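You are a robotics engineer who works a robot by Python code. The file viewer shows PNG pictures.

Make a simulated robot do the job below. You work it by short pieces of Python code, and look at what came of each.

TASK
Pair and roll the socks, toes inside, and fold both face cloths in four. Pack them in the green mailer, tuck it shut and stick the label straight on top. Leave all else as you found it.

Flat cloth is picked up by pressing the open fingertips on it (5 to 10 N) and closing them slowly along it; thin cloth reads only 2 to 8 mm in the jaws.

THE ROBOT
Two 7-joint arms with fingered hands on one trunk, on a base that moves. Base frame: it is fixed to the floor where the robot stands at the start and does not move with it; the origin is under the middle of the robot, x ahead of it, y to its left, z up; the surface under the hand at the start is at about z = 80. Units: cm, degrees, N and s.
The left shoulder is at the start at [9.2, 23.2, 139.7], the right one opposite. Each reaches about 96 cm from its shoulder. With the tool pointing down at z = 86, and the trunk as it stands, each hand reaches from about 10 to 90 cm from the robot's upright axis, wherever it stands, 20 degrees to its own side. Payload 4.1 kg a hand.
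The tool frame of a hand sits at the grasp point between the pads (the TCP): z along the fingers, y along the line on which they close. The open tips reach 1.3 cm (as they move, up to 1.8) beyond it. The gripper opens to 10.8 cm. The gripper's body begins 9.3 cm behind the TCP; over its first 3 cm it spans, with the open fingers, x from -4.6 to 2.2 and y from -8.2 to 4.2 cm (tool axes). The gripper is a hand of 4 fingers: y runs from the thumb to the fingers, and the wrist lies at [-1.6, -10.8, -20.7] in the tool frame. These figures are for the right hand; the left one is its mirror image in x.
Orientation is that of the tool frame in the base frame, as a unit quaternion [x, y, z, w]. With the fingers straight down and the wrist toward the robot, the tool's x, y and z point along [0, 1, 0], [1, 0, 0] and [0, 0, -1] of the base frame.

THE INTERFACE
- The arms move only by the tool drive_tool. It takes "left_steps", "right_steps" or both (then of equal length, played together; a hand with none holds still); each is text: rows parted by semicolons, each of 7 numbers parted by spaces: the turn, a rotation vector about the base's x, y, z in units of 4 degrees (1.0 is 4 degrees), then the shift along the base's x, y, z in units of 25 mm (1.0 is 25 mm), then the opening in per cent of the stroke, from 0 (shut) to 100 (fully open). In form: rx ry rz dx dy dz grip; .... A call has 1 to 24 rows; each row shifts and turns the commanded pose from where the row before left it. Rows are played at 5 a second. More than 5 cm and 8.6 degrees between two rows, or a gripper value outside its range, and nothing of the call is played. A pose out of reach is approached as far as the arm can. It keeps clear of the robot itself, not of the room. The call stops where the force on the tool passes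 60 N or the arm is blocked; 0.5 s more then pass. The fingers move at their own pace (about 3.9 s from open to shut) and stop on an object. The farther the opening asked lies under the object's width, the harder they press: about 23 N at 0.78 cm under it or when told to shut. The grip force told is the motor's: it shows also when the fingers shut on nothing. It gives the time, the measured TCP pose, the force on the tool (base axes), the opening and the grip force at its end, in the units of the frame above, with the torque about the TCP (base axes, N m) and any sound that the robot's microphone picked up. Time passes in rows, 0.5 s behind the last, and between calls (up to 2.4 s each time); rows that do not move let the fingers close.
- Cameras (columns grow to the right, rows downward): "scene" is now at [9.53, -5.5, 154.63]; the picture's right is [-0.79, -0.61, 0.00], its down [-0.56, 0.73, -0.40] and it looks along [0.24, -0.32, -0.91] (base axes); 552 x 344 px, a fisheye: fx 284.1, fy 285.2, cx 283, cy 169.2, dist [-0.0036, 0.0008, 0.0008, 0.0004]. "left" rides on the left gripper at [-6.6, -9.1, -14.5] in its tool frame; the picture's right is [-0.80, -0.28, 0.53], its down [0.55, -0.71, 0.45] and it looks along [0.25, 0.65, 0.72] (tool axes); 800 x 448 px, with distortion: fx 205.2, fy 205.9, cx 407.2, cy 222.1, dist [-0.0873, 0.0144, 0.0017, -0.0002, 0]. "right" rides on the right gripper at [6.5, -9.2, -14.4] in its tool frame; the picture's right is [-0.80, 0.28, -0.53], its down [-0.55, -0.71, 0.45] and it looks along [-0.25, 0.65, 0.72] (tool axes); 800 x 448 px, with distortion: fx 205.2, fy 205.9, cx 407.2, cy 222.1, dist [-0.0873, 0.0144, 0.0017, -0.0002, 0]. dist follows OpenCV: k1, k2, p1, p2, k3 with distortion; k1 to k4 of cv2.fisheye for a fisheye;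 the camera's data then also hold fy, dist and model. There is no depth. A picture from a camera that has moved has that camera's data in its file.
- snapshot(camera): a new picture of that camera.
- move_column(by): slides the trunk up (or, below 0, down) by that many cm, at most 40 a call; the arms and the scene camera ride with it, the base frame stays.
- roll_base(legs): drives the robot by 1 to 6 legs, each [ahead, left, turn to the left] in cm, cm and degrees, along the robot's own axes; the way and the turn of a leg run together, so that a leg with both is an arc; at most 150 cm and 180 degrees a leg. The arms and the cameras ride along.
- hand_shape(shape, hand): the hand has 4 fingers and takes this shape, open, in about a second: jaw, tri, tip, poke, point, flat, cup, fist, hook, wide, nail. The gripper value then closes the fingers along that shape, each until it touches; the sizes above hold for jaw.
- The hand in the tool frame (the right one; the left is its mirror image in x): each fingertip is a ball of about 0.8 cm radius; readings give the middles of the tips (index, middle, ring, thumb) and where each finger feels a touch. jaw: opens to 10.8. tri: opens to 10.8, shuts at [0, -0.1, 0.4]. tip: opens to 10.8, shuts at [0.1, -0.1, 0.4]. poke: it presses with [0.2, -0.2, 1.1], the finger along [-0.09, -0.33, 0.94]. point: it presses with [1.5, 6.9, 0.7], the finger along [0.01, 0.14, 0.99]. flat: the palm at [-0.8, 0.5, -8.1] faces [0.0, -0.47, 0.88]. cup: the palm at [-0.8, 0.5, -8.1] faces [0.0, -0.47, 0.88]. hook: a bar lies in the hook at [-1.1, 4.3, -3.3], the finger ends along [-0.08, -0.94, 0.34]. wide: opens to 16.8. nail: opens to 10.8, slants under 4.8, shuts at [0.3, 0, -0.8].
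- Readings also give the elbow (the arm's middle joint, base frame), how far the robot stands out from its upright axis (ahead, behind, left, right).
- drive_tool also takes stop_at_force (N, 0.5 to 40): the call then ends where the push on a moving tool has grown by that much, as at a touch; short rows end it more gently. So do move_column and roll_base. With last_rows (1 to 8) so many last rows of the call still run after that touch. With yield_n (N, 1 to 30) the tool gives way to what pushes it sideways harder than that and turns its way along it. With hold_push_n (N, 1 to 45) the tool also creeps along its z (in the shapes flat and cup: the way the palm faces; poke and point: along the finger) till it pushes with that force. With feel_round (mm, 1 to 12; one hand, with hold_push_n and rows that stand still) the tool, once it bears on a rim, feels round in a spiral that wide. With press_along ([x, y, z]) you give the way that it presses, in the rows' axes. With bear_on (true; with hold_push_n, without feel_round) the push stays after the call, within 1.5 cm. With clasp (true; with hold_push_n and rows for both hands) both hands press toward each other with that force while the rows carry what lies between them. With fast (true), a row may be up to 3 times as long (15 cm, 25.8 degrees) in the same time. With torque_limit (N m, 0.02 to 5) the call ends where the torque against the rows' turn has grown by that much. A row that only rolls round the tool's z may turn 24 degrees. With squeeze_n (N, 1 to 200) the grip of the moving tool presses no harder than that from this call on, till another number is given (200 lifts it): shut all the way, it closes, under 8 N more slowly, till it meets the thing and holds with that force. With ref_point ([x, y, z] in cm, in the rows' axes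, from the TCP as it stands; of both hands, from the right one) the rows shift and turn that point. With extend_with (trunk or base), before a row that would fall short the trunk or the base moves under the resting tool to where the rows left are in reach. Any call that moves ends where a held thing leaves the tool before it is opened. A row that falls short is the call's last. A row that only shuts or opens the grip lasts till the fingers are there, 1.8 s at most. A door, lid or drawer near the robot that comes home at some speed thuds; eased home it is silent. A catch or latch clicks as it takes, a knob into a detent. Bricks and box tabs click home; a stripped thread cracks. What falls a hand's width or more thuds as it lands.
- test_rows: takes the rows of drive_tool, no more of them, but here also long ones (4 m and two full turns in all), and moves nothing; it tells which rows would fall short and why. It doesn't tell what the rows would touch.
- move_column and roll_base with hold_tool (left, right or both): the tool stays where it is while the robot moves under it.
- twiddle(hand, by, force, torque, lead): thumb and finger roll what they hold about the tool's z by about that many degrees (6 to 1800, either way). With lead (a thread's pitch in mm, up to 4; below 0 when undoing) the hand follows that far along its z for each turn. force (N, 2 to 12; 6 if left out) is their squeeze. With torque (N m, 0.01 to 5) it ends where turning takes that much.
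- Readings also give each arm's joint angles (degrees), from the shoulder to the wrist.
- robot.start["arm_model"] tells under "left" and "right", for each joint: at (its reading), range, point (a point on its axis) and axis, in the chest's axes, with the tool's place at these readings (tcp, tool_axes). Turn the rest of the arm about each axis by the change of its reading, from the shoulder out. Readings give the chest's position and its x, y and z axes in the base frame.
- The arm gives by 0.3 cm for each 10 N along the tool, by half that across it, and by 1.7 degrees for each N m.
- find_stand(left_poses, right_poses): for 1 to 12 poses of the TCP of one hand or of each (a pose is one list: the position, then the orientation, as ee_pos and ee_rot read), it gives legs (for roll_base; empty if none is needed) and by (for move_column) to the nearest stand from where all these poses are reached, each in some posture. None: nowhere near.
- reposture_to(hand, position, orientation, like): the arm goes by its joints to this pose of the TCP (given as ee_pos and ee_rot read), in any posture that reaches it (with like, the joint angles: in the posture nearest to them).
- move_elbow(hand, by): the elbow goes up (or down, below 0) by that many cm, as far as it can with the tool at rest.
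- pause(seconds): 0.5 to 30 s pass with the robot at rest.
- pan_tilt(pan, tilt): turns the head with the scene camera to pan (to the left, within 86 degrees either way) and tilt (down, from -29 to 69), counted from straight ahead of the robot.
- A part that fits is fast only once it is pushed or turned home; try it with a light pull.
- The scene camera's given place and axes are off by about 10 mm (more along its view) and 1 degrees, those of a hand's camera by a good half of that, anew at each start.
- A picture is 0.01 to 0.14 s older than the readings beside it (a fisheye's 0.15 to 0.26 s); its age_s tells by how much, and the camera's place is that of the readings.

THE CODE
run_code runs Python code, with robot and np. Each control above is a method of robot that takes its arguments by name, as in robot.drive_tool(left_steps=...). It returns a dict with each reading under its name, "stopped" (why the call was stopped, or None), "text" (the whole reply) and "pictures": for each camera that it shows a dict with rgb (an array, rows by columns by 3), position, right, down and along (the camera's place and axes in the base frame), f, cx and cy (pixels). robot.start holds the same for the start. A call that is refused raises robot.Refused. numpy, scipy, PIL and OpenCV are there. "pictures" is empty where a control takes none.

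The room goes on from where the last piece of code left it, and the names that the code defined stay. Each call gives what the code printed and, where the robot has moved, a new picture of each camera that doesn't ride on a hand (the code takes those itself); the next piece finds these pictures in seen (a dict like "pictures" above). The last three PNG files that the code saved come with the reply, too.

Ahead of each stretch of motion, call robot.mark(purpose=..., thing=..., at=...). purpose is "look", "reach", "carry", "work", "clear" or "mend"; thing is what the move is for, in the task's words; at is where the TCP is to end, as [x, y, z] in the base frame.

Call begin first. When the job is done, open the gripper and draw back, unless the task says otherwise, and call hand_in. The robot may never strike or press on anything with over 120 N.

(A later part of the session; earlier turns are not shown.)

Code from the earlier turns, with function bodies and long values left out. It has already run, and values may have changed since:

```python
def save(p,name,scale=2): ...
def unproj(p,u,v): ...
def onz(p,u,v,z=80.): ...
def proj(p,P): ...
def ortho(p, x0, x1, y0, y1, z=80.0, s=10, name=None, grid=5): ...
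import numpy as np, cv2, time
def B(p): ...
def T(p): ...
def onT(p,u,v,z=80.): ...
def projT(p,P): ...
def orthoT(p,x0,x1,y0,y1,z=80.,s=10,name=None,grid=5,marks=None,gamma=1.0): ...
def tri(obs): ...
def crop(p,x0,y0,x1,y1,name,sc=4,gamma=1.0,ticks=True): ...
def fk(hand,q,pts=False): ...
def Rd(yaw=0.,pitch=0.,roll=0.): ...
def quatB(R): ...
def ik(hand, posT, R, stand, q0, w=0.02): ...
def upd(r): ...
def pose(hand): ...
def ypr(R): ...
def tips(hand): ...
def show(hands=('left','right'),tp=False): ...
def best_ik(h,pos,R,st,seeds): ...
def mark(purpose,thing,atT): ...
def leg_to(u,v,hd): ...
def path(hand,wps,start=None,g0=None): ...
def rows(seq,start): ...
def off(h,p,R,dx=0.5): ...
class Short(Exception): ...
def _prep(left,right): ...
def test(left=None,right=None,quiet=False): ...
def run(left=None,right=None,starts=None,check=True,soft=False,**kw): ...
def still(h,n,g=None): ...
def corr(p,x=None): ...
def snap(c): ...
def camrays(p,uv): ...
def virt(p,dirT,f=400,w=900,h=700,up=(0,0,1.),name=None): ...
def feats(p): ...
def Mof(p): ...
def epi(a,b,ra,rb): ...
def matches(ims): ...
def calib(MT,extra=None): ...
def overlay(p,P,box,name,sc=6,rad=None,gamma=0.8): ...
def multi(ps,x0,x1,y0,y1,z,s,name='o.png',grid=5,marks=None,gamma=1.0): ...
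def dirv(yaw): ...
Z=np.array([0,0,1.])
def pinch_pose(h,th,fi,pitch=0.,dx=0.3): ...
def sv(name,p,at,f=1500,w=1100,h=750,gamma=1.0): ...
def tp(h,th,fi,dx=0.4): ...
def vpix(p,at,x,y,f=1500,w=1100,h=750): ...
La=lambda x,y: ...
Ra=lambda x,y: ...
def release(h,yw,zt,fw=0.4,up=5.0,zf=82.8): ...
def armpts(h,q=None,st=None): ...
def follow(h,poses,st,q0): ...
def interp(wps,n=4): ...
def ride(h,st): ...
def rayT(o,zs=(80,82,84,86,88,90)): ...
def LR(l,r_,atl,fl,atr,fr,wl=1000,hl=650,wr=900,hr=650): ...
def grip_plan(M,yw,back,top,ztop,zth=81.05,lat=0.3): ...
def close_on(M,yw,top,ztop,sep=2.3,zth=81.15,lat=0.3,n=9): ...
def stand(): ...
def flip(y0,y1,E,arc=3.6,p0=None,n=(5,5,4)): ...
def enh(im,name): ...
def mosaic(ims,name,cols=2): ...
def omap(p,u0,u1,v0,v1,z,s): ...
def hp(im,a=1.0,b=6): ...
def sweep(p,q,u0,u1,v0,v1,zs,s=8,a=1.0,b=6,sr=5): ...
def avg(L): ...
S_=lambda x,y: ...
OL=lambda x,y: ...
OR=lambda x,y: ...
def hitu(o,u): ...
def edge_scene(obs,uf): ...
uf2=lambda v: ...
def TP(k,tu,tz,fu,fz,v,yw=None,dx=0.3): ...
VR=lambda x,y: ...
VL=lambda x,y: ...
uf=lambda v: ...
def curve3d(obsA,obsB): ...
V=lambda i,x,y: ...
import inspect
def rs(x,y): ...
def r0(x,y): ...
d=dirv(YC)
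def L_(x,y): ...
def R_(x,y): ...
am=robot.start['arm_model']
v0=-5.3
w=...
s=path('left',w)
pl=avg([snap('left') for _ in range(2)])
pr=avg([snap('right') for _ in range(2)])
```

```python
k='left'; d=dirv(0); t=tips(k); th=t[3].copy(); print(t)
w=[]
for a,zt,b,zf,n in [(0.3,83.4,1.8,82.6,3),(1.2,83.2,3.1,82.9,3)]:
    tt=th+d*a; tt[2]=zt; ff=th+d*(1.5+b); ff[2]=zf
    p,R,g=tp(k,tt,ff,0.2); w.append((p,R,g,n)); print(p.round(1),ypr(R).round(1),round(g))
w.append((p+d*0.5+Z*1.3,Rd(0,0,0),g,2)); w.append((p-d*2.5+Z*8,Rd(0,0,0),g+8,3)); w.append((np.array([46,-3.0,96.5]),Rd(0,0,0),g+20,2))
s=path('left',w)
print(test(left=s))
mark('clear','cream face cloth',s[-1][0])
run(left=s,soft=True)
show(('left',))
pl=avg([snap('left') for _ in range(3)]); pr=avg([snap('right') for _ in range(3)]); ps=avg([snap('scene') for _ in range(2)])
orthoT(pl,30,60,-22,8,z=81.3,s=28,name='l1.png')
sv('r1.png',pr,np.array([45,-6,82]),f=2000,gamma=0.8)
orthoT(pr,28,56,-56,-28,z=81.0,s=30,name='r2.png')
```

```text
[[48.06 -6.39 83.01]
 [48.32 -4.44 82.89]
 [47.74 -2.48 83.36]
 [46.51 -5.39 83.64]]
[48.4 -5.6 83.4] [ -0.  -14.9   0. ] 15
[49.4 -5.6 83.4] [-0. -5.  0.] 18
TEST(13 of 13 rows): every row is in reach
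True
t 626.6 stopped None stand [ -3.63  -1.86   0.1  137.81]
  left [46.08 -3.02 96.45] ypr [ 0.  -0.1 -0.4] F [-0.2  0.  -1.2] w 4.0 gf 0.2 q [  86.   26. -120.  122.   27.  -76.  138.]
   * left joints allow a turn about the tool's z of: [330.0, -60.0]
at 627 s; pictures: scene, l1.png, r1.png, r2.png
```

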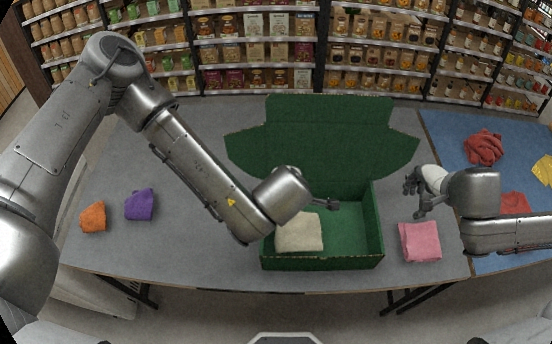

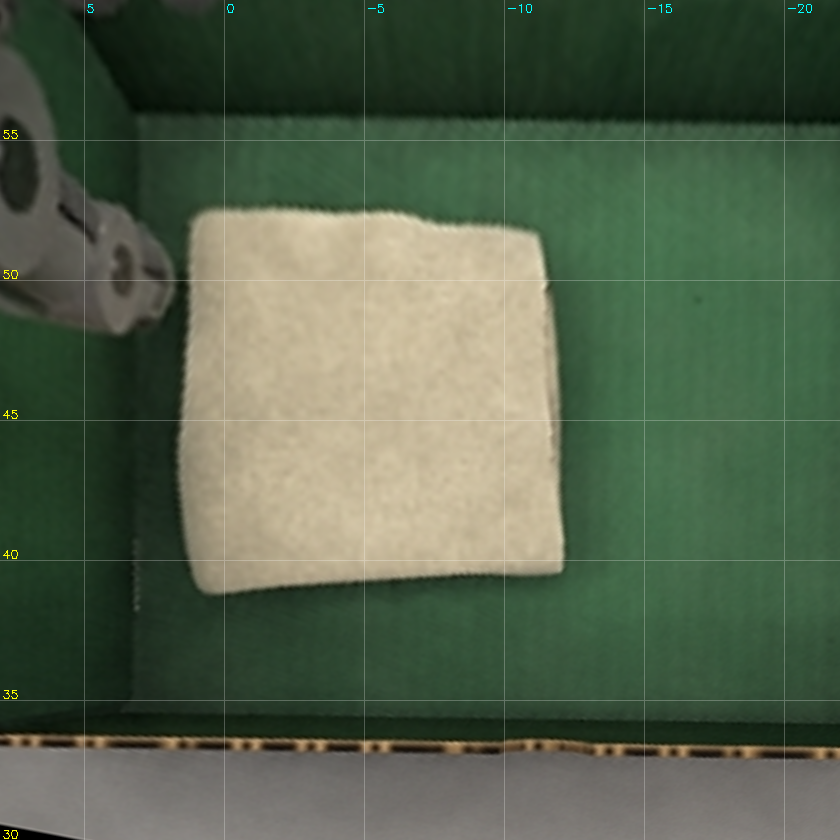

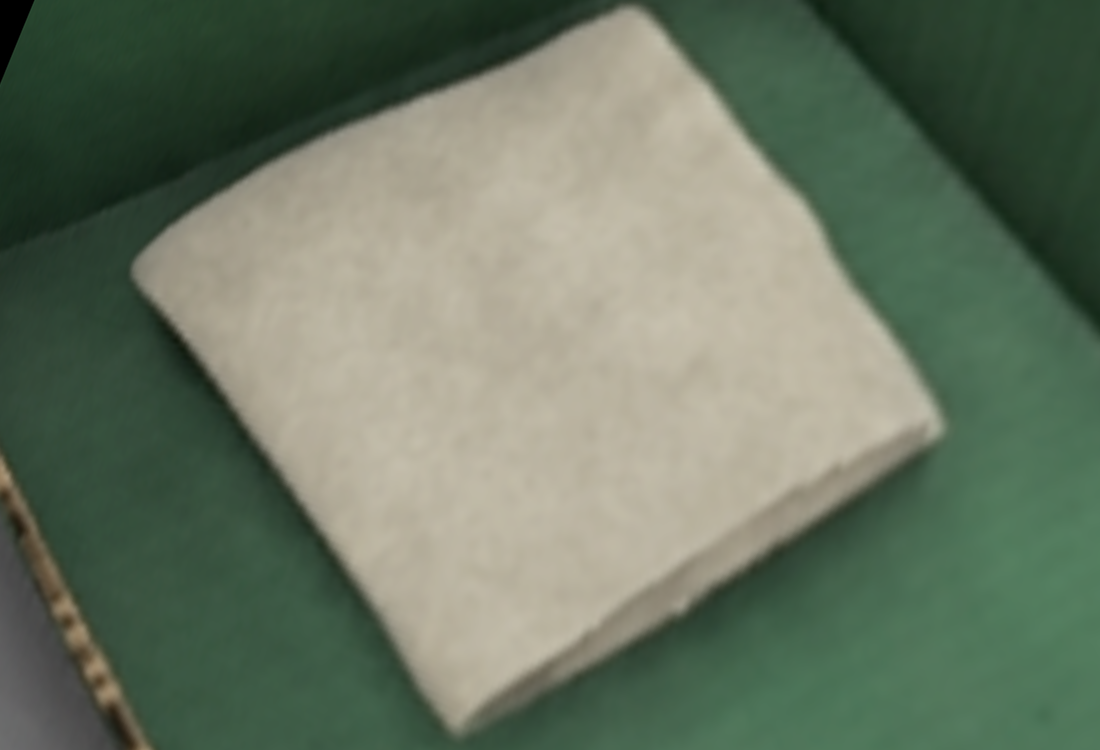

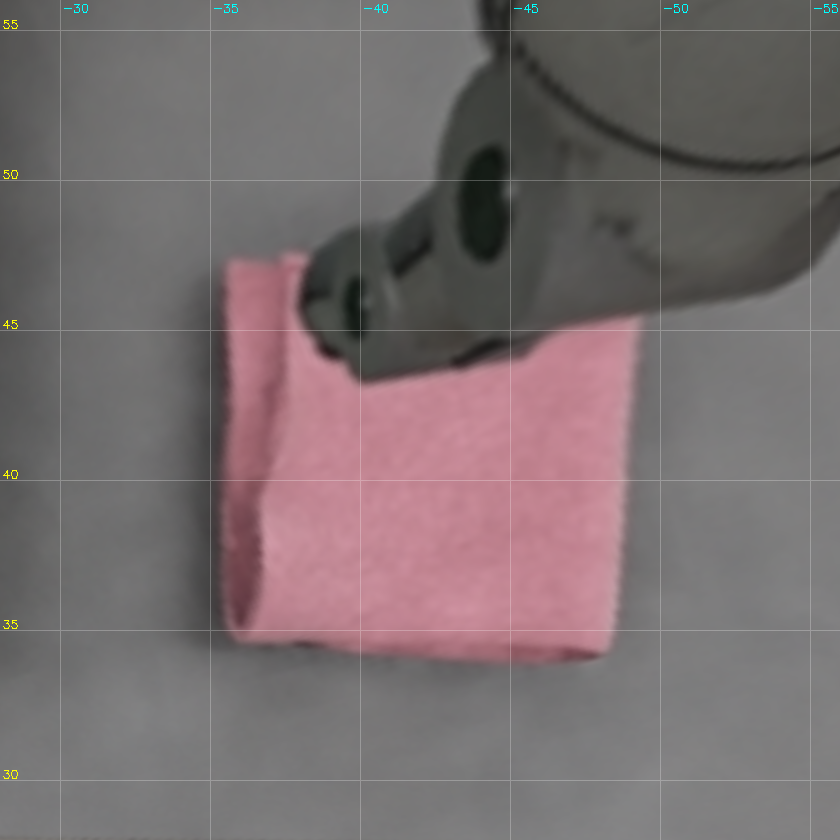

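```python
aR=np.array([45,-6,82.]); aL=np.array([46,-10,82.])
sv('l1.png',pl,aL,f=1500,gamma=0.8)
sv('r1.png',pr,np.array([45.5,-11.5,81.5]),f=3200,gamma=0.7)
print(T(pl['position']),T(pr['position']))
def Lo(u,v,z=81.3):
    x=projT(pl,np.array([[u,v,z]]))
    x=np.array(x).reshape(-1); return (pl,x[0],x[1])
for n,(u,v),b in [('far right',(51.65,-11.3),(944,425)),('near right',(39.55,-12.1),(457,733)),('near left',(38.85,0.7),(133,268)),('far left',(52.5,0.85),(635,6))]:
    print(n,tri([Lo(u,v),vpix(pr,aR,*b,f=2000)]))
```

```text
[ 35.99  -9.43 111.02] [ 33.34 -25.06 116.51]
far right (array([ 51.14, -11.24,  82.17]), [0.05, 0.05])
near right (array([ 39.38, -11.99,  82.47]), [0.03, 0.03])
near left (array([38.66,  0.06, 83.17]), [0.01, 0.01])
far left (array([50.65, -0.29, 84.6 ]), [0.01, 0.01])
at 627 s; pictures: l1.png, r1.png
```

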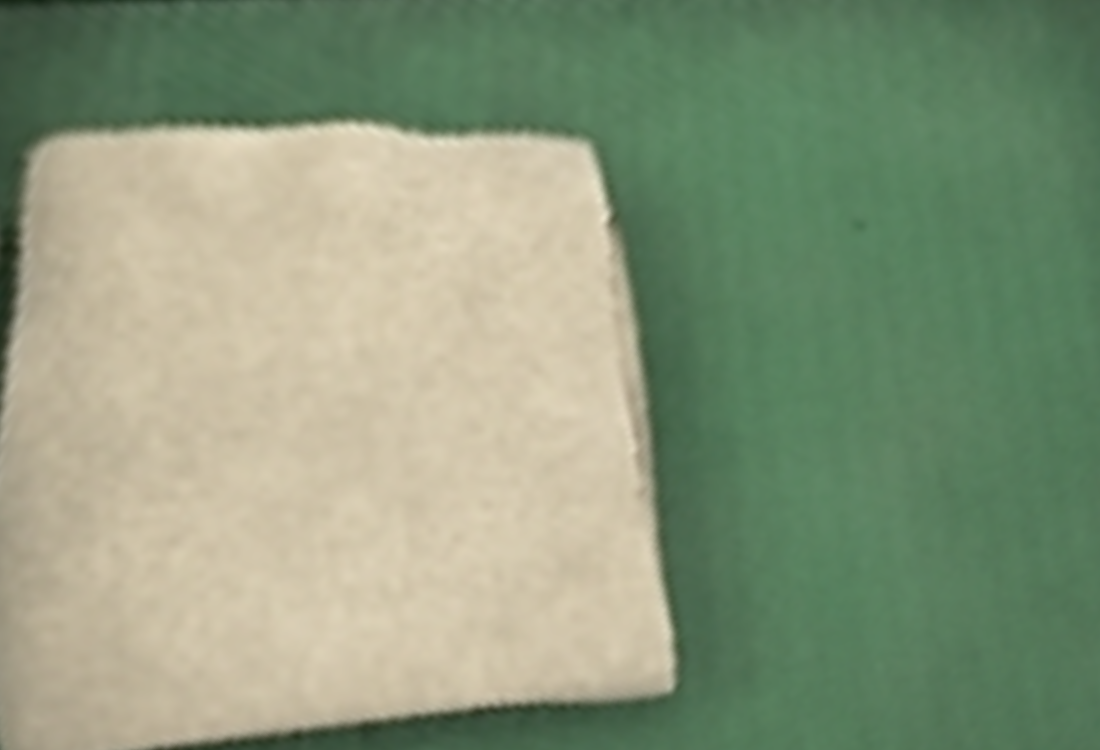

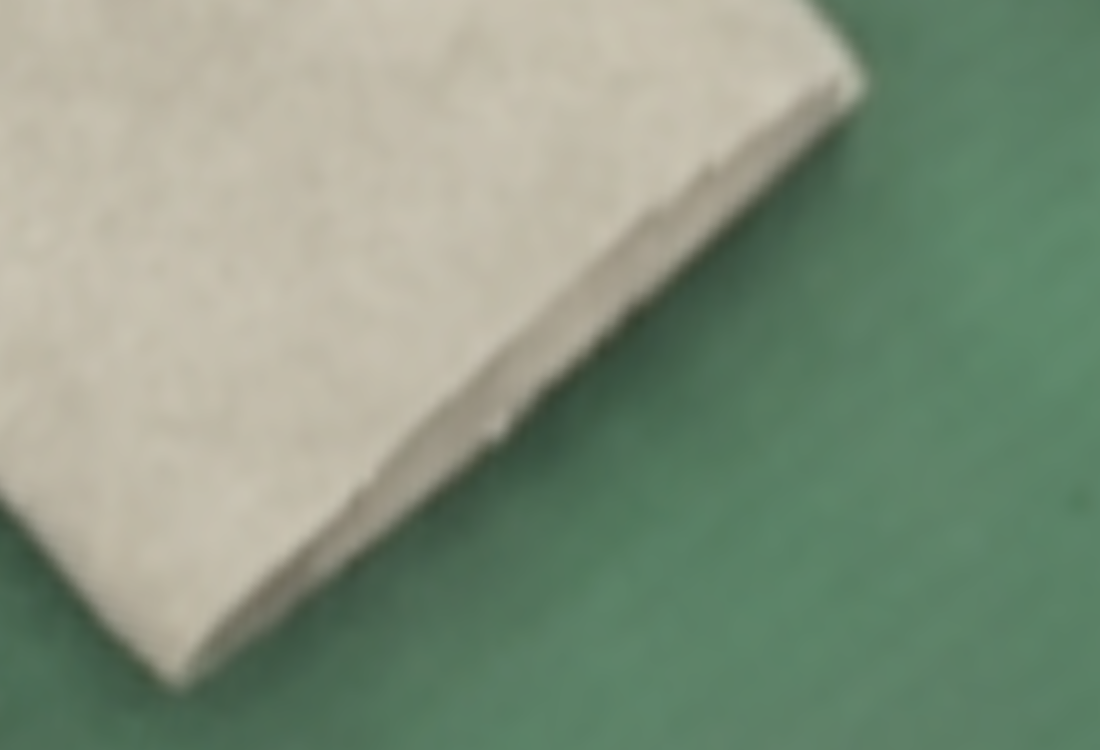

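```python
YP=-2; d=dirv(YP)
E=np.array([47.0,-41.3,0.]); fi=E+d*1.4+Z*81.3; th=E-d*4.3+Z*82.5
pg,Rg,gg=tp('right',th,fi,0.0); print(pg,ypr(Rg),gg)
sr=path('right',[(np.array([44.5,-39.5,94.0]),Rd(YP,-5,0),gg,6),(pg+Z*4.0,Rg,gg,5),(pg+Z*1.0,Rg,gg,4)])
sl=path('left',[(np.array([46.5,18.0,98.0]),Rd(2,0,0),70,6),(np.array([51.0,38.0,95.0]),Rd(6,0,0),95,6),(np.array([52.5,45.0,91.0]),Rd(8,0,0),100,3)])
print(test(left=sl,right=sr))
mark('reach','pink face cloth',pg)
run(left=sl,right=sr)
show(); print(tips('right'))
pl=avg([snap('left') for _ in range(3)]); pr=avg([snap('right') for _ in range(3)]); ps=avg([snap('scene') for _ in range(3)])
orthoT(pr,30,56,-54,-30,z=81.0,s=30,name='r1.png',marks=[t for t in tips('right')])
sv('l1.png',pl,np.array([53,46,82]),f=1200)
sv('s1.png',ps,np.array([45,-8,82]),f=2600,gamma=0.8)
```

```text
[ 45.63 -41.25  82.26] [ -2.   -11.89   0.  ] 40.50876251559518
TEST(15 of 15 rows): every row is in reach
True
t 630.8 stopped None stand [ -3.68  -1.58   0.2  137.84]
  left [52.57 44.99 91.02] ypr [ 7.9  0.3 -0.1] F [-0.7  1.6 -0.8] w 10.43 gf 0.1 q [  61.   78. -118.   99.   -7.  -27.  126.]
  right [ 45.62 -41.2   83.28] ypr [ -2.  -11.9  -0.2] F [-0.2  0.2 -0.7] w 4.51 gf 0.1 q [ 31.  71. -81. 106.  20. -40.  82.]
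   * left joints allow a turn about the tool's z of: [360.0, -110.0]
   * right joints allow a turn about the tool's z of: [130.0, -360.0]
[[ 48.46 -40.46  82.25]
 [ 48.44 -42.21  82.29]
 [ 48.6  -44.12  82.63]
 [ 42.49 -41.44  83.64]]
at 631 s; pictures: scene, r1.png, l1.png, s1.png
```

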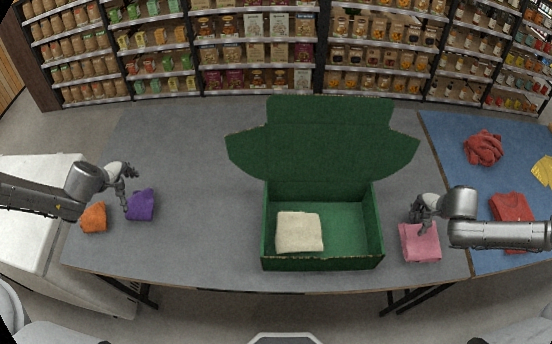

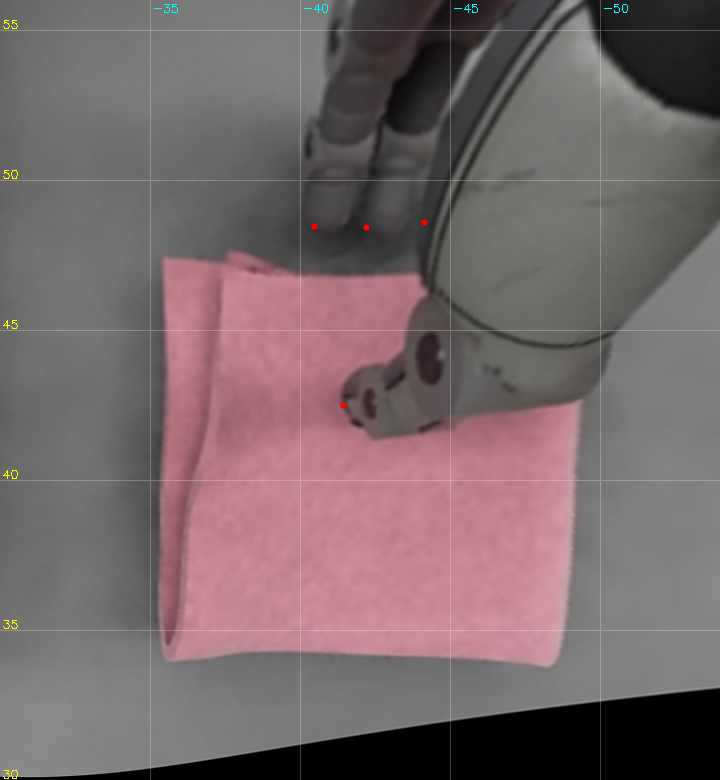

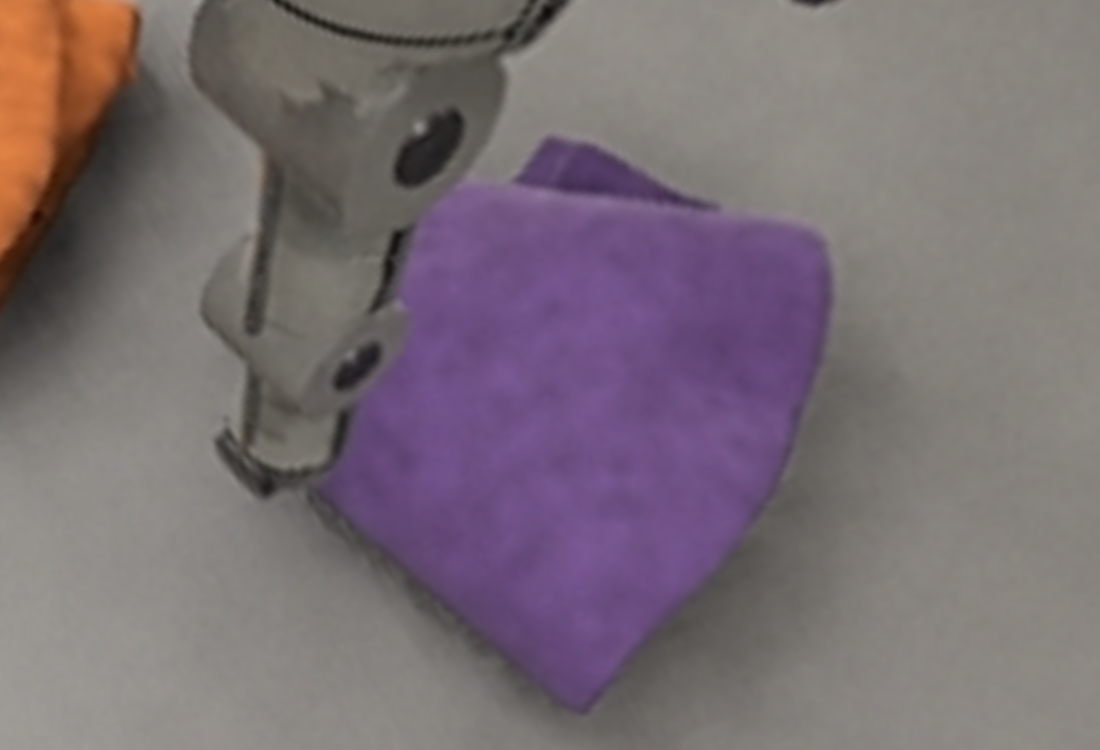

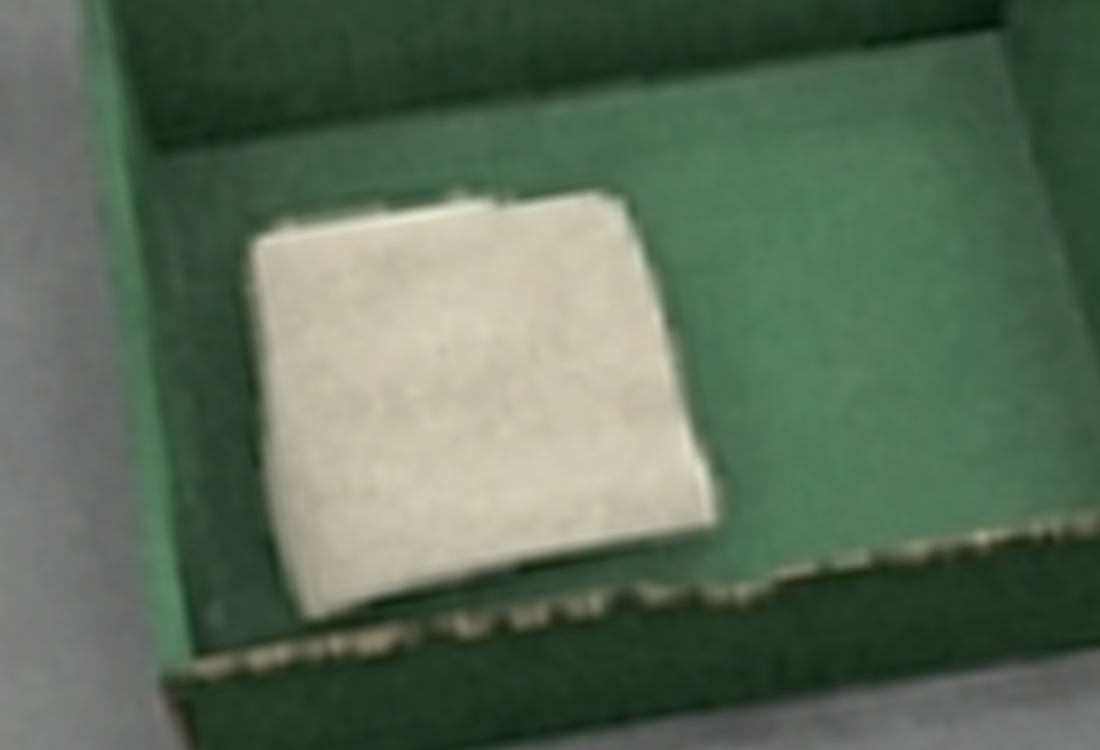

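```python
d=dirv(YP)
fi=np.array([48.3,-41.3,81.1]); th=fi-d*6.2; th[2]=82.1
pg,Rg,gg=tp('right',th,fi,0.0); print(pg,ypr(Rg),gg)
mark('reach','pink face cloth',pg)
run(right=path('right',[(pg+Z*0.15,Rg,gg,3)]))
run(right=still('right',4),check=False,hold_push_n=7)
show(('right',)); print(tips('right'))
p,R=pose('right')[:2]
s=path('right',[(p-d*1.8,Rd(YP,-17,0),0,15),(None,None,0,2)])
run(right=s,check=False,hold_push_n=6)
show(('right',)); print(tips('right'))
p,R=pose('right')[:2]
s=path('right',[(p+Z*1.5,Rd(YP,-16,0),0,2),(p-d*1.5+Z*7.0,Rd(YP,-12,0),0,4)])
mark('carry','pink face cloth',np.array([47,-16,83.5]))
run(right=s,soft=True)
show(('right',))
pr=avg([snap('right') for _ in range(2)]); ps=avg([snap('scene') for _ in range(3)])
sv('r1.png',pr,pose('right')[0]-d*2-Z*2,f=700)
sv('s1.png',ps,pose('right')[0]-d*2-Z*3,f=2600)
```

```text
[ 45.26 -41.19  81.97] [-2.   -9.16  0.  ] 44.72340173373179
t 632.6 stopped None stand [ -3.79  -1.51   0.1  137.85]
  right [ 45.23 -41.17  81.69] ypr [-2.1 -9.1  0.3] F [-1.6 -0.9  5.9] w 4.82 gf 0.0 q [ 26.  69. -78. 103.  13. -38.  84.]
   * left_mean force: [0.03, 1.77, -0.76]
   * right_mean force: [-0.76, 0.23, 2.74]
   * right_touch: [[1.09, 3.25, 1.3], [-1.34, 3.0, 1.32], -, -]
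   * right joints allow a turn about the tool's z of: [130.0, -360.0]
[[ 48.25 -40.39  80.79]
 [ 48.24 -42.19  80.8 ]
 [ 48.26 -44.03  81.18]
 [ 41.95 -41.35  81.86]]
t 636.5 stopped None stand [ -3.73  -1.53   0.2  137.84]
  right [ 43.52 -41.14  81.61] ypr [ -1.6 -16.6  -0.2] F [2.7 1.  6.2] w 1.18 gf 22.5 q [ 32.  70. -83. 105.  25. -40.  78.]
   * left_mean force: [-0.24, 1.46, -1.4]
   * right_mean force: [2.39, -0.17, 5.27]
   * right joints allow a turn about the tool's z of: [130.0, -50.0]
[[ 44.67 -40.41  80.88]
 [ 44.72 -42.15  80.88]
 [ 44.39 -43.9   81.22]
 [ 42.45 -41.04  81.72]]
t 638.4 stopped None stand [ -3.74  -1.58   0.2  137.84]
  right [ 41.73 -41.13  88.3 ] ypr [ -2.2 -12.2   0.2] F [-0.6 -0.6 -2.1] w 0.74 gf 22.9 q [ 28.  78. -79. 118.  19. -44.  83.]
   * right joints allow a turn about the tool's z of: [110.0, -40.0]
at 639 s; pictures: scene, r1.png, s1.png
```

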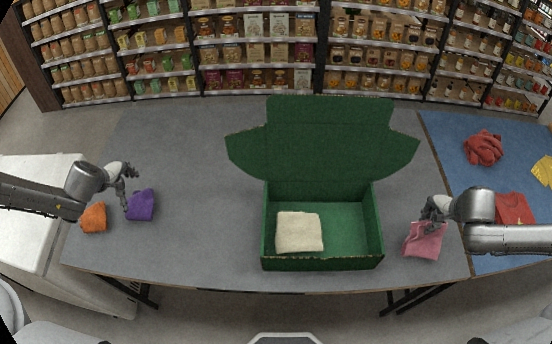

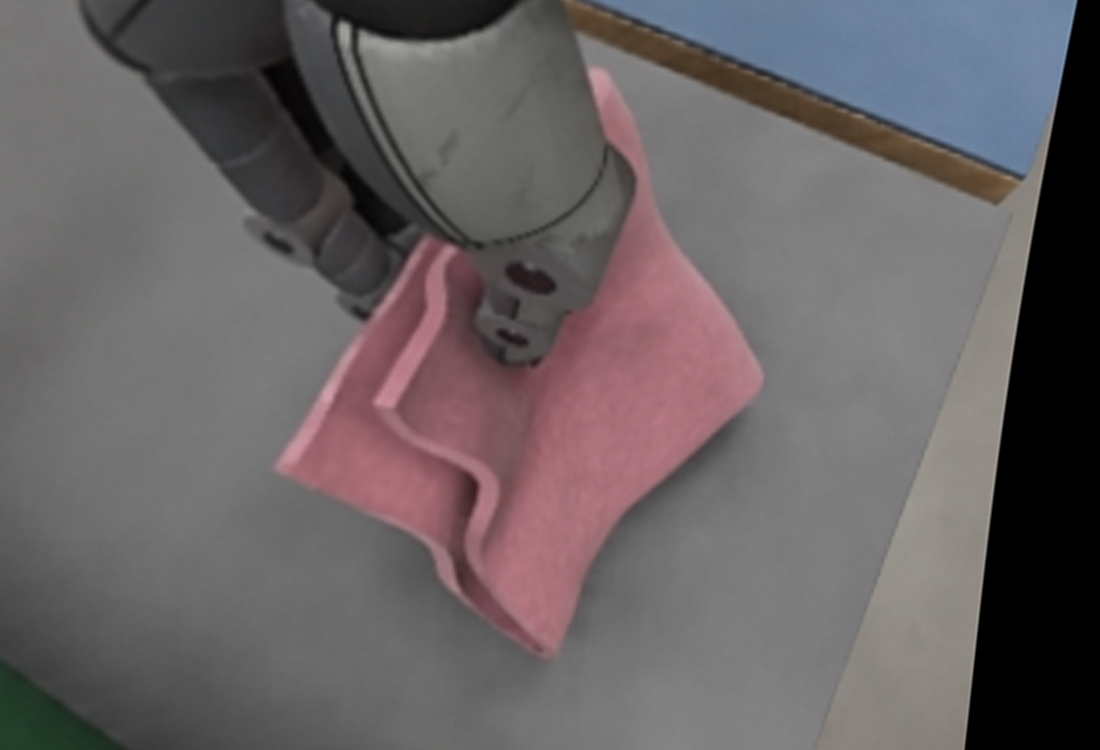

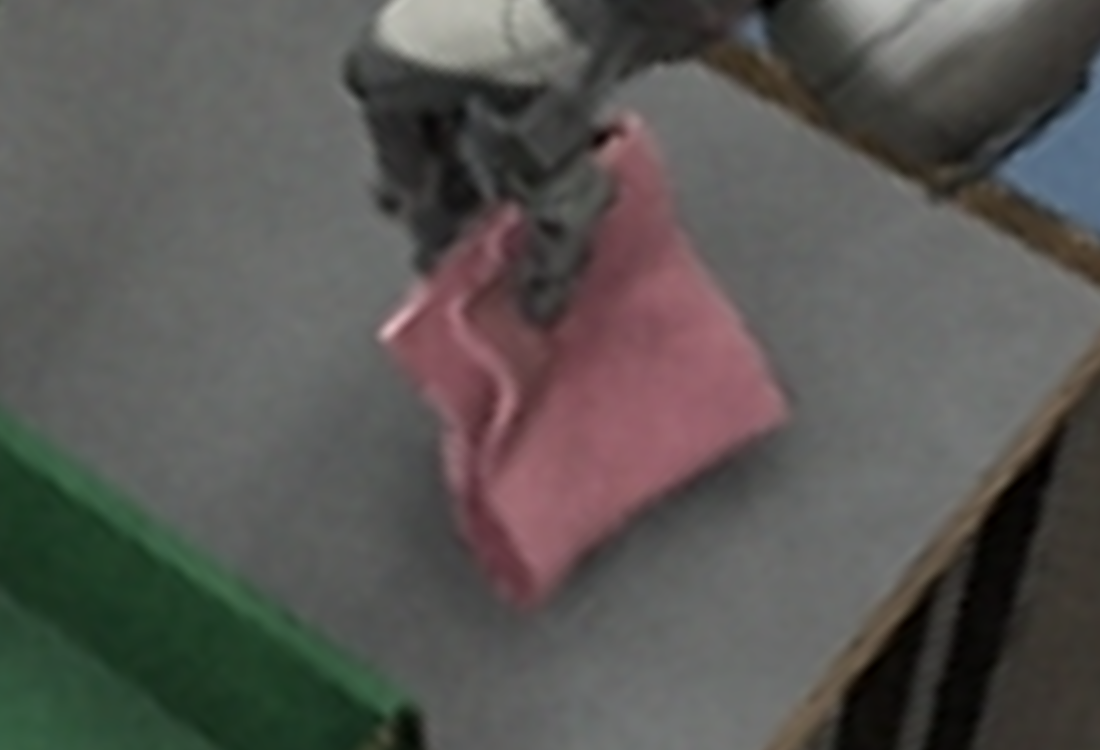

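```python
v0=-15.7
w=[(np.array([42.0,-40.5,96.0]),Rd(-2,-6,0),0,4),(np.array([43.5,-36.5,102.5]),Rd(-2,-2,0),0,4),(np.array([43.5,-26.0,103.5]),Rd(-2,-2,0),0,4),(np.array([43.0,-18.0,102.5]),Rd(-2,-2,0),0,4),(np.array([42.3,v0,98.0]),Rd(-2,-3,0),0,3)]
s=path('right',w)
print(test(right=s))
mark('carry','pink face cloth',np.array([47,v0,83.8]))
run(right=s,soft=True)
show(('right',))
pr=avg([snap('right') for _ in range(2)]); ps=avg([snap('scene') for _ in range(3)])
sv('r1.png',pr,pose('right')[0]-Z*6,f=600)
sv('s1.png',ps,pose('right')[0]-d*2-Z*7,f=2000)
```

```text
TEST(19 of 19 rows): every row is in reach
True
t 643.3 stopped None stand [ -3.68  -1.47   0.2  137.82]
  right [ 42.33 -15.62  97.92] ypr [-2.1 -3.  -0.2] F [-0.9  0.6 -1. ] w 0.58 gf 23.3 q [ 42.  51. -82. 136.  12. -90.  98.]
   * right joints allow a turn about the tool's z of: [30.0, -100.0]
at 644 s; pictures: scene, r1.png, s1.png
```

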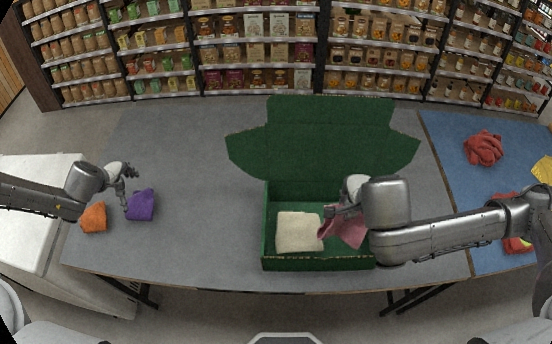

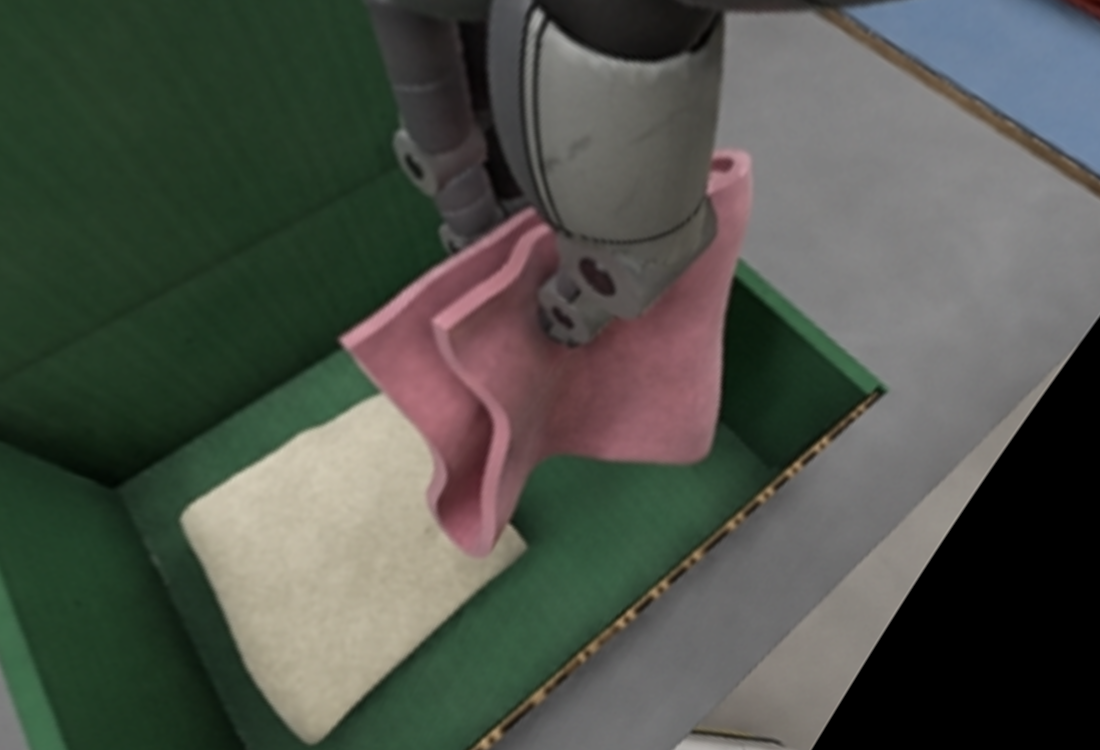

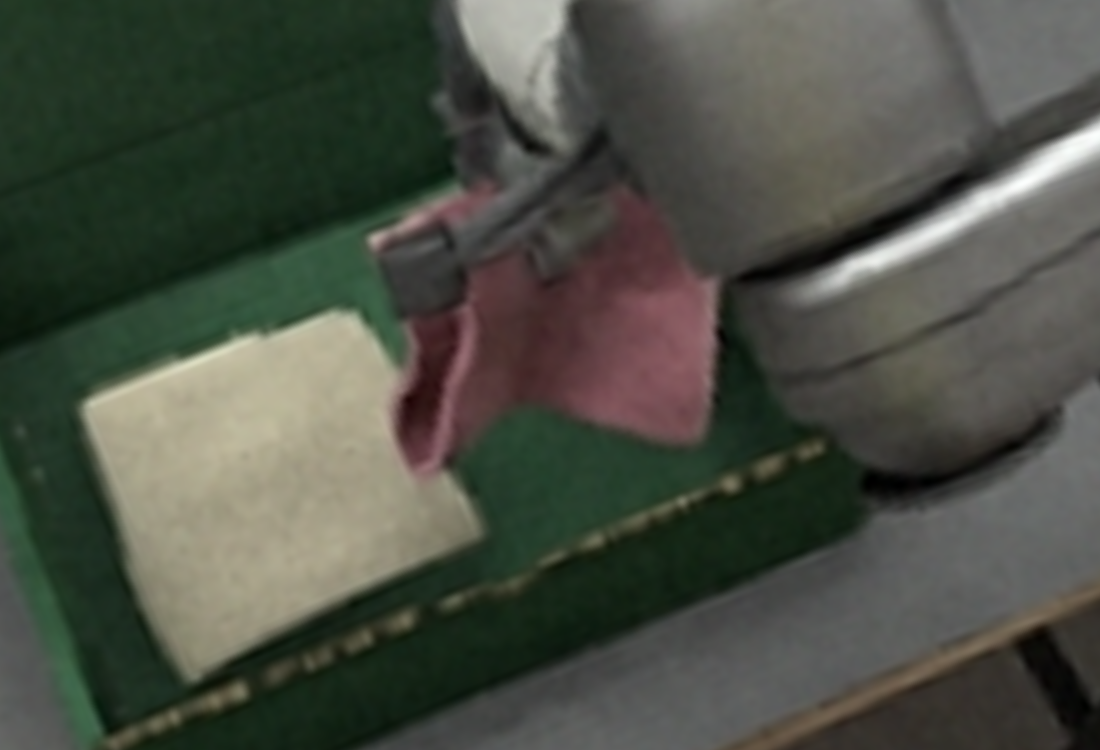

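```python
pl=avg([snap('left') for _ in range(4)])
sv('l1.png',pl,np.array([43,-15,94]),f=2200,gamma=0.8)
```

```text
at 644 s; pictures: l1.png
```

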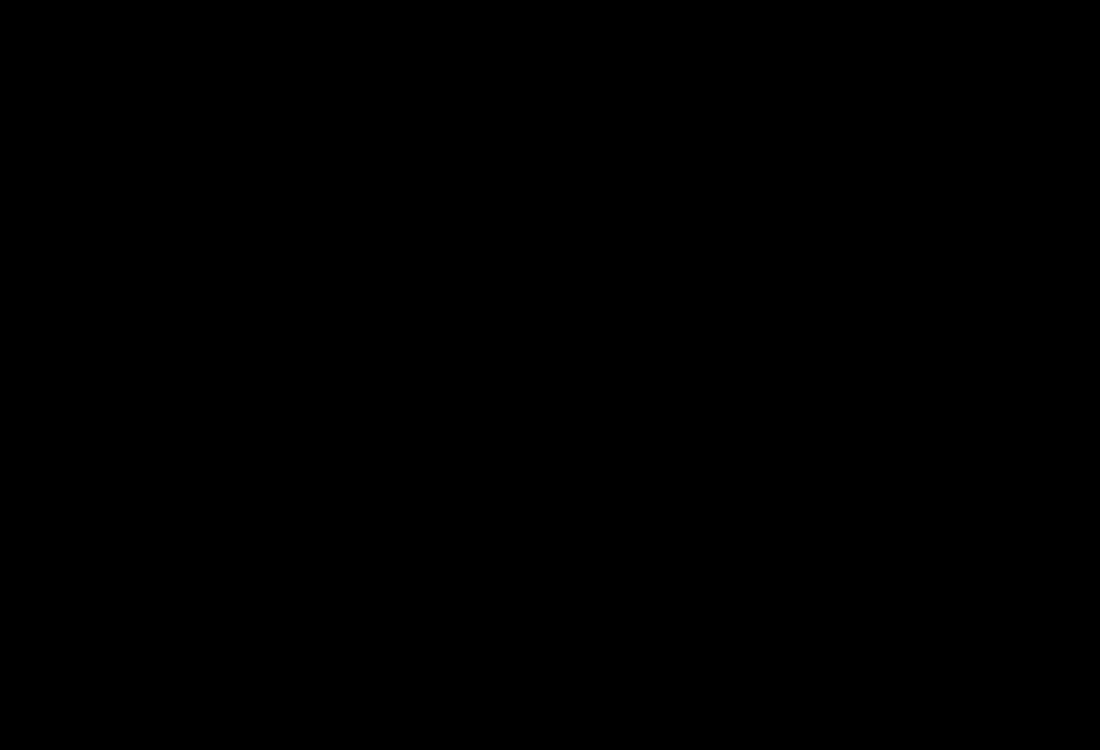

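```python
w=[(np.array([41.7,v0,92.0]),Rd(-2,-6,0),0,3),(np.array([43.6,v0,88.8]),Rd(-2,-9,0),0,3),(np.array([46.0,v0,85.8]),Rd(-2,-12,0),0,3),(np.array([47.3,v0,83.7]),Rd(-2,-13,0),0,3)]
s=path('right',w)
mark('carry','pink face cloth',s[-1][0])
run(right=s,soft=True)
show(('right',))
pr=avg([snap('right') for _ in range(2)])
orthoT(pr,30,60,-28,2,z=81.5,s=28,name='r0.png')
k='right'; t=tips(k); th=t[3].copy(); print(t)
w=[]
for a,zt,b,zf,n in [(0.3,83.5,1.9,82.7,3),(1.1,83.3,3.3,83.0,3)]:
    tt=th+d*a; tt[2]=zt; ff=th+d*(1.5+b); ff[2]=zf
    p,R,g=tp(k,tt,ff,0.2); w.append((p,R,g,n))
w.append((p+d*0.4+Z*1.3,Rd(-2,0,0),g,2)); w.append((p-d*2.5+Z*8,Rd(0,0,0),g+8,3)); w.append((np.array([46,-21.0,97.5]),Rd(0,0,0),g+20,2)); w.append((np.array([46,-31.0,101.0]),Rd(0,0,0),g+20,4))
s=path('right',w)
print(test(right=s))
mark('clear','pink face cloth',s[-1][0])
run(right=s,soft=True)
show(('right',))
pr=avg([snap('right') for _ in range(3)]); ps=avg([snap('scene') for _ in range(4)])
orthoT(pr,30,60,-28,6,z=81.8,s=28,name='r1.png',gamma=0.8)
orthoT(ps,30,60,-28,6,z=81.8,s=28,name='s1.png',gamma=0.8)
```

```text
t 646.7 stopped None stand [ -3.62  -1.45   0.2  137.78]
  right [ 47.35 -15.74  83.69] ypr [ -1.8 -13.    0.1] F [-0.1  1.2 -0.1] w 0.42 gf 22.9 q [ 41.  44. -85. 109.  20. -69.  91.]
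   * right joints allow a turn about the tool's z of: [100.0, -80.0]
[[ 48.48 -15.03  82.95]
 [ 48.34 -16.77  82.9 ]
 [ 47.84 -18.53  83.54]
 [ 46.33 -15.61  83.58]]
TEST(17 of 17 rows): every row is in reach
True
t 650.7 stopped None stand [ -3.74  -1.59   0.2  137.81]
  right [ 45.93 -31.1  101.07] ypr [ 0.1 -0.3  0.2] F [-0.7  1.2 -1.2] w 4.29 gf 0.1 q [ 38.  78. -77. 135.  15. -62.  90.]
   * right joints allow a turn about the tool's z of: [90.0, -60.0]
at 651 s; pictures: scene, r0.png, r1.png, s1.png
```

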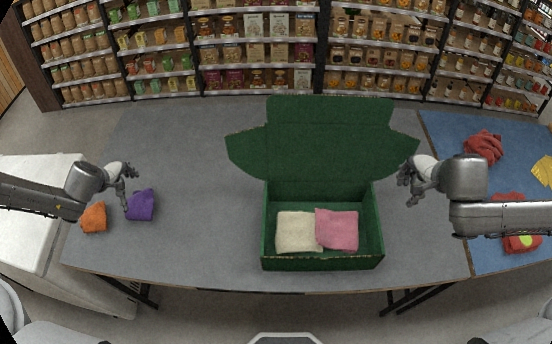

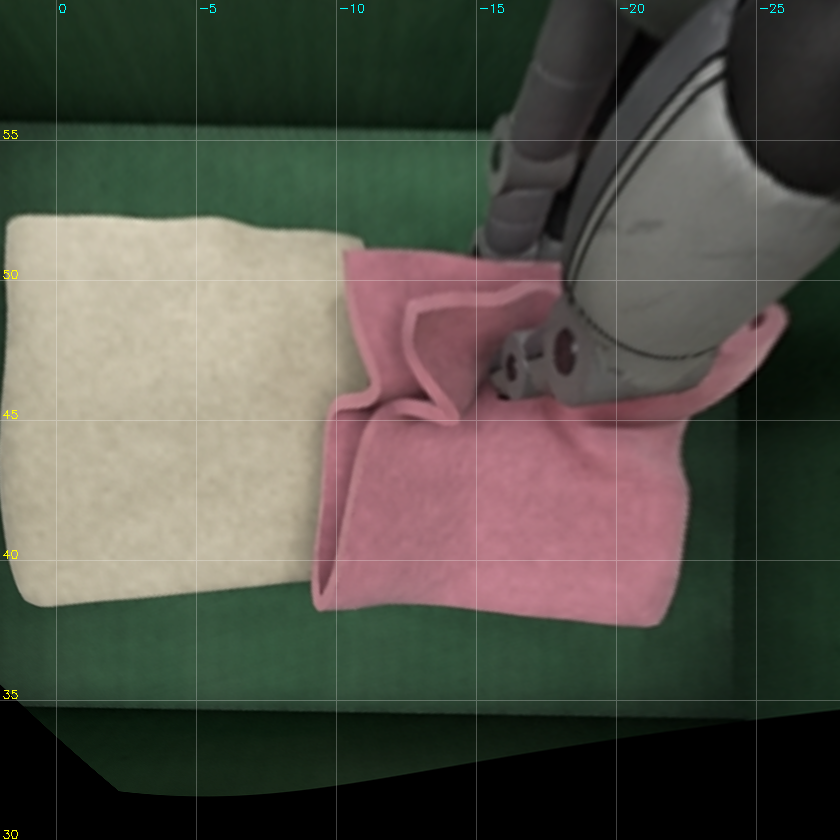

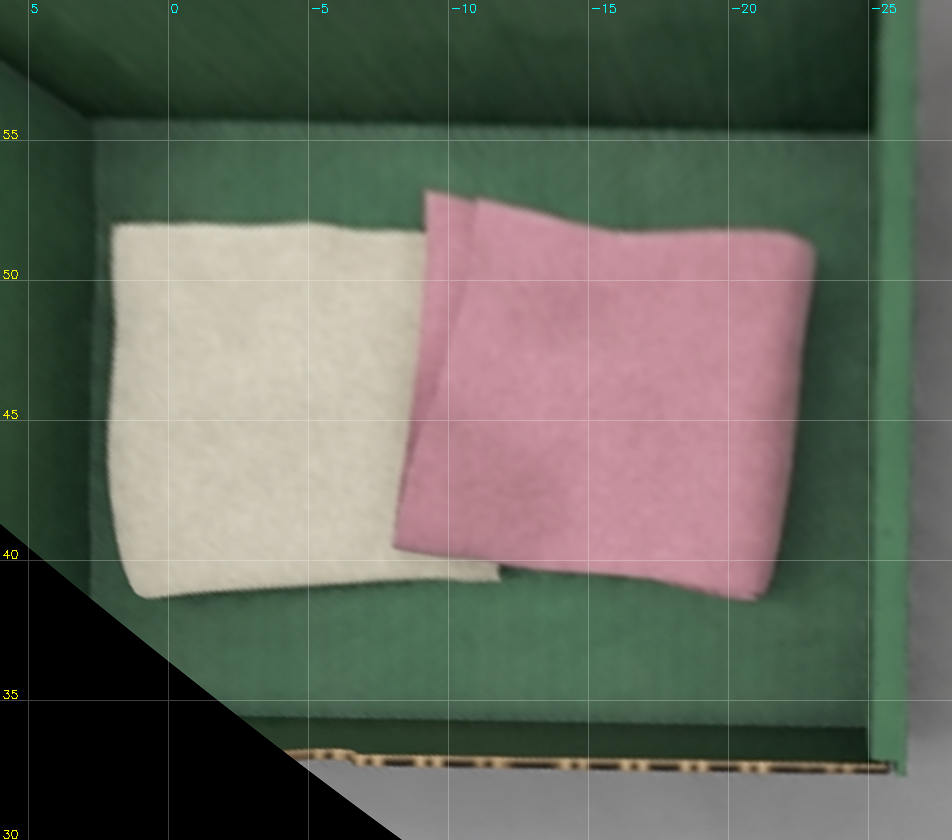

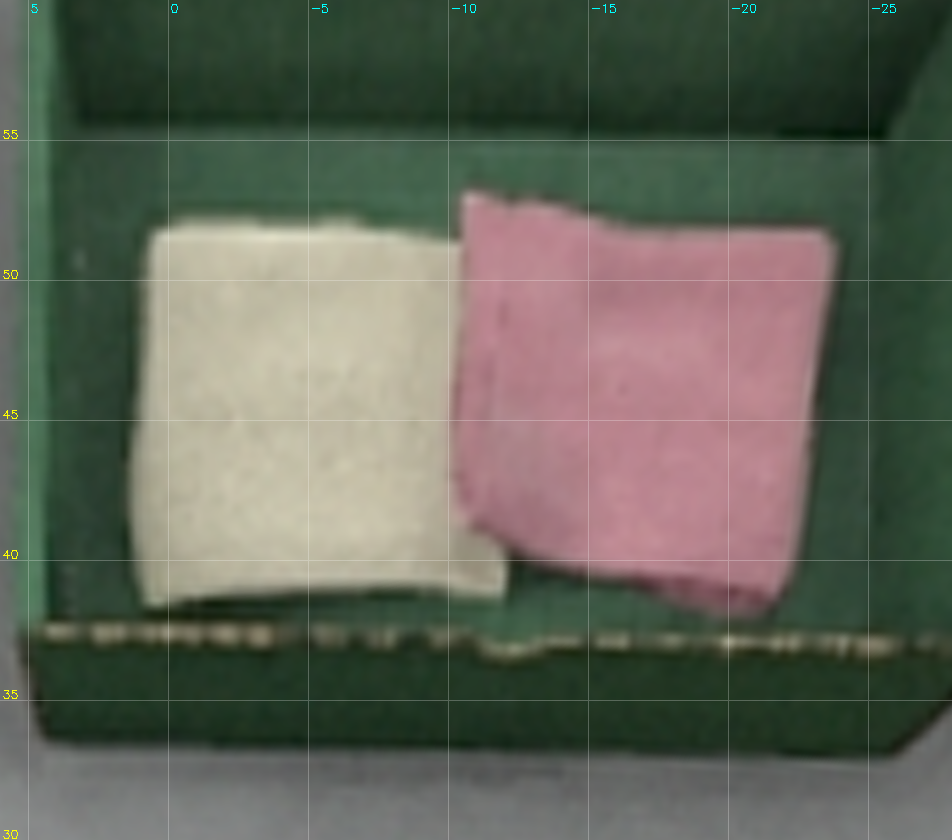

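```python
def O(p,u,v,z=81.8):
    x=np.array(projT(p,np.array([[u,v,z]]))).reshape(-1); return (p,x[0],x[1])
for n,a,b in [('near left',(40.45,-8.05),(41.8,-10.4)),('far left',(53.2,-9.2),(53.15,-10.5)),('far right',(51.3,-23.0),(51.5,-23.7)),('near right',(38.7,-21.2),(38.6,-21.8)),('cream nr',(39.3,-11.85),(38.8,-12.0)),('cream fl',(52.0,2.0),(52.0,0.5))]:
    print(n,tri([O(pr,*a),O(ps,*b)]))
sv('r1.png',pr,np.array([44,-14,82.5]),f=2400,gamma=0.8)
ps=avg([snap('scene') for _ in range(10)])
sv('s1.png',ps,np.array([44,-14,82.5]),f=4200,gamma=0.8)
print(T(pr['position']),T(ps['position']))
```

```text
near left (array([40.11, -9.94, 85.6 ]), [0.04, 0.04])
far left (array([ 52.08, -10.23,  83.88]), [0.13, 0.13])
far right (array([ 50.49, -23.13,  83.66]), [0.03, 0.03])
near right (array([ 38.49, -21.44,  82.56]), [0.23, 0.23])
cream nr (array([ 39.11, -11.92,  81.59]), [0.24, 0.24])
cream fl (array([51.08,  0.48, 83.63]), [0.11, 0.11])
[ 37.16 -25.12 115.67] [  9.7   -1.19 155.92]
at 651 s; pictures: r1.png, s1.png
```

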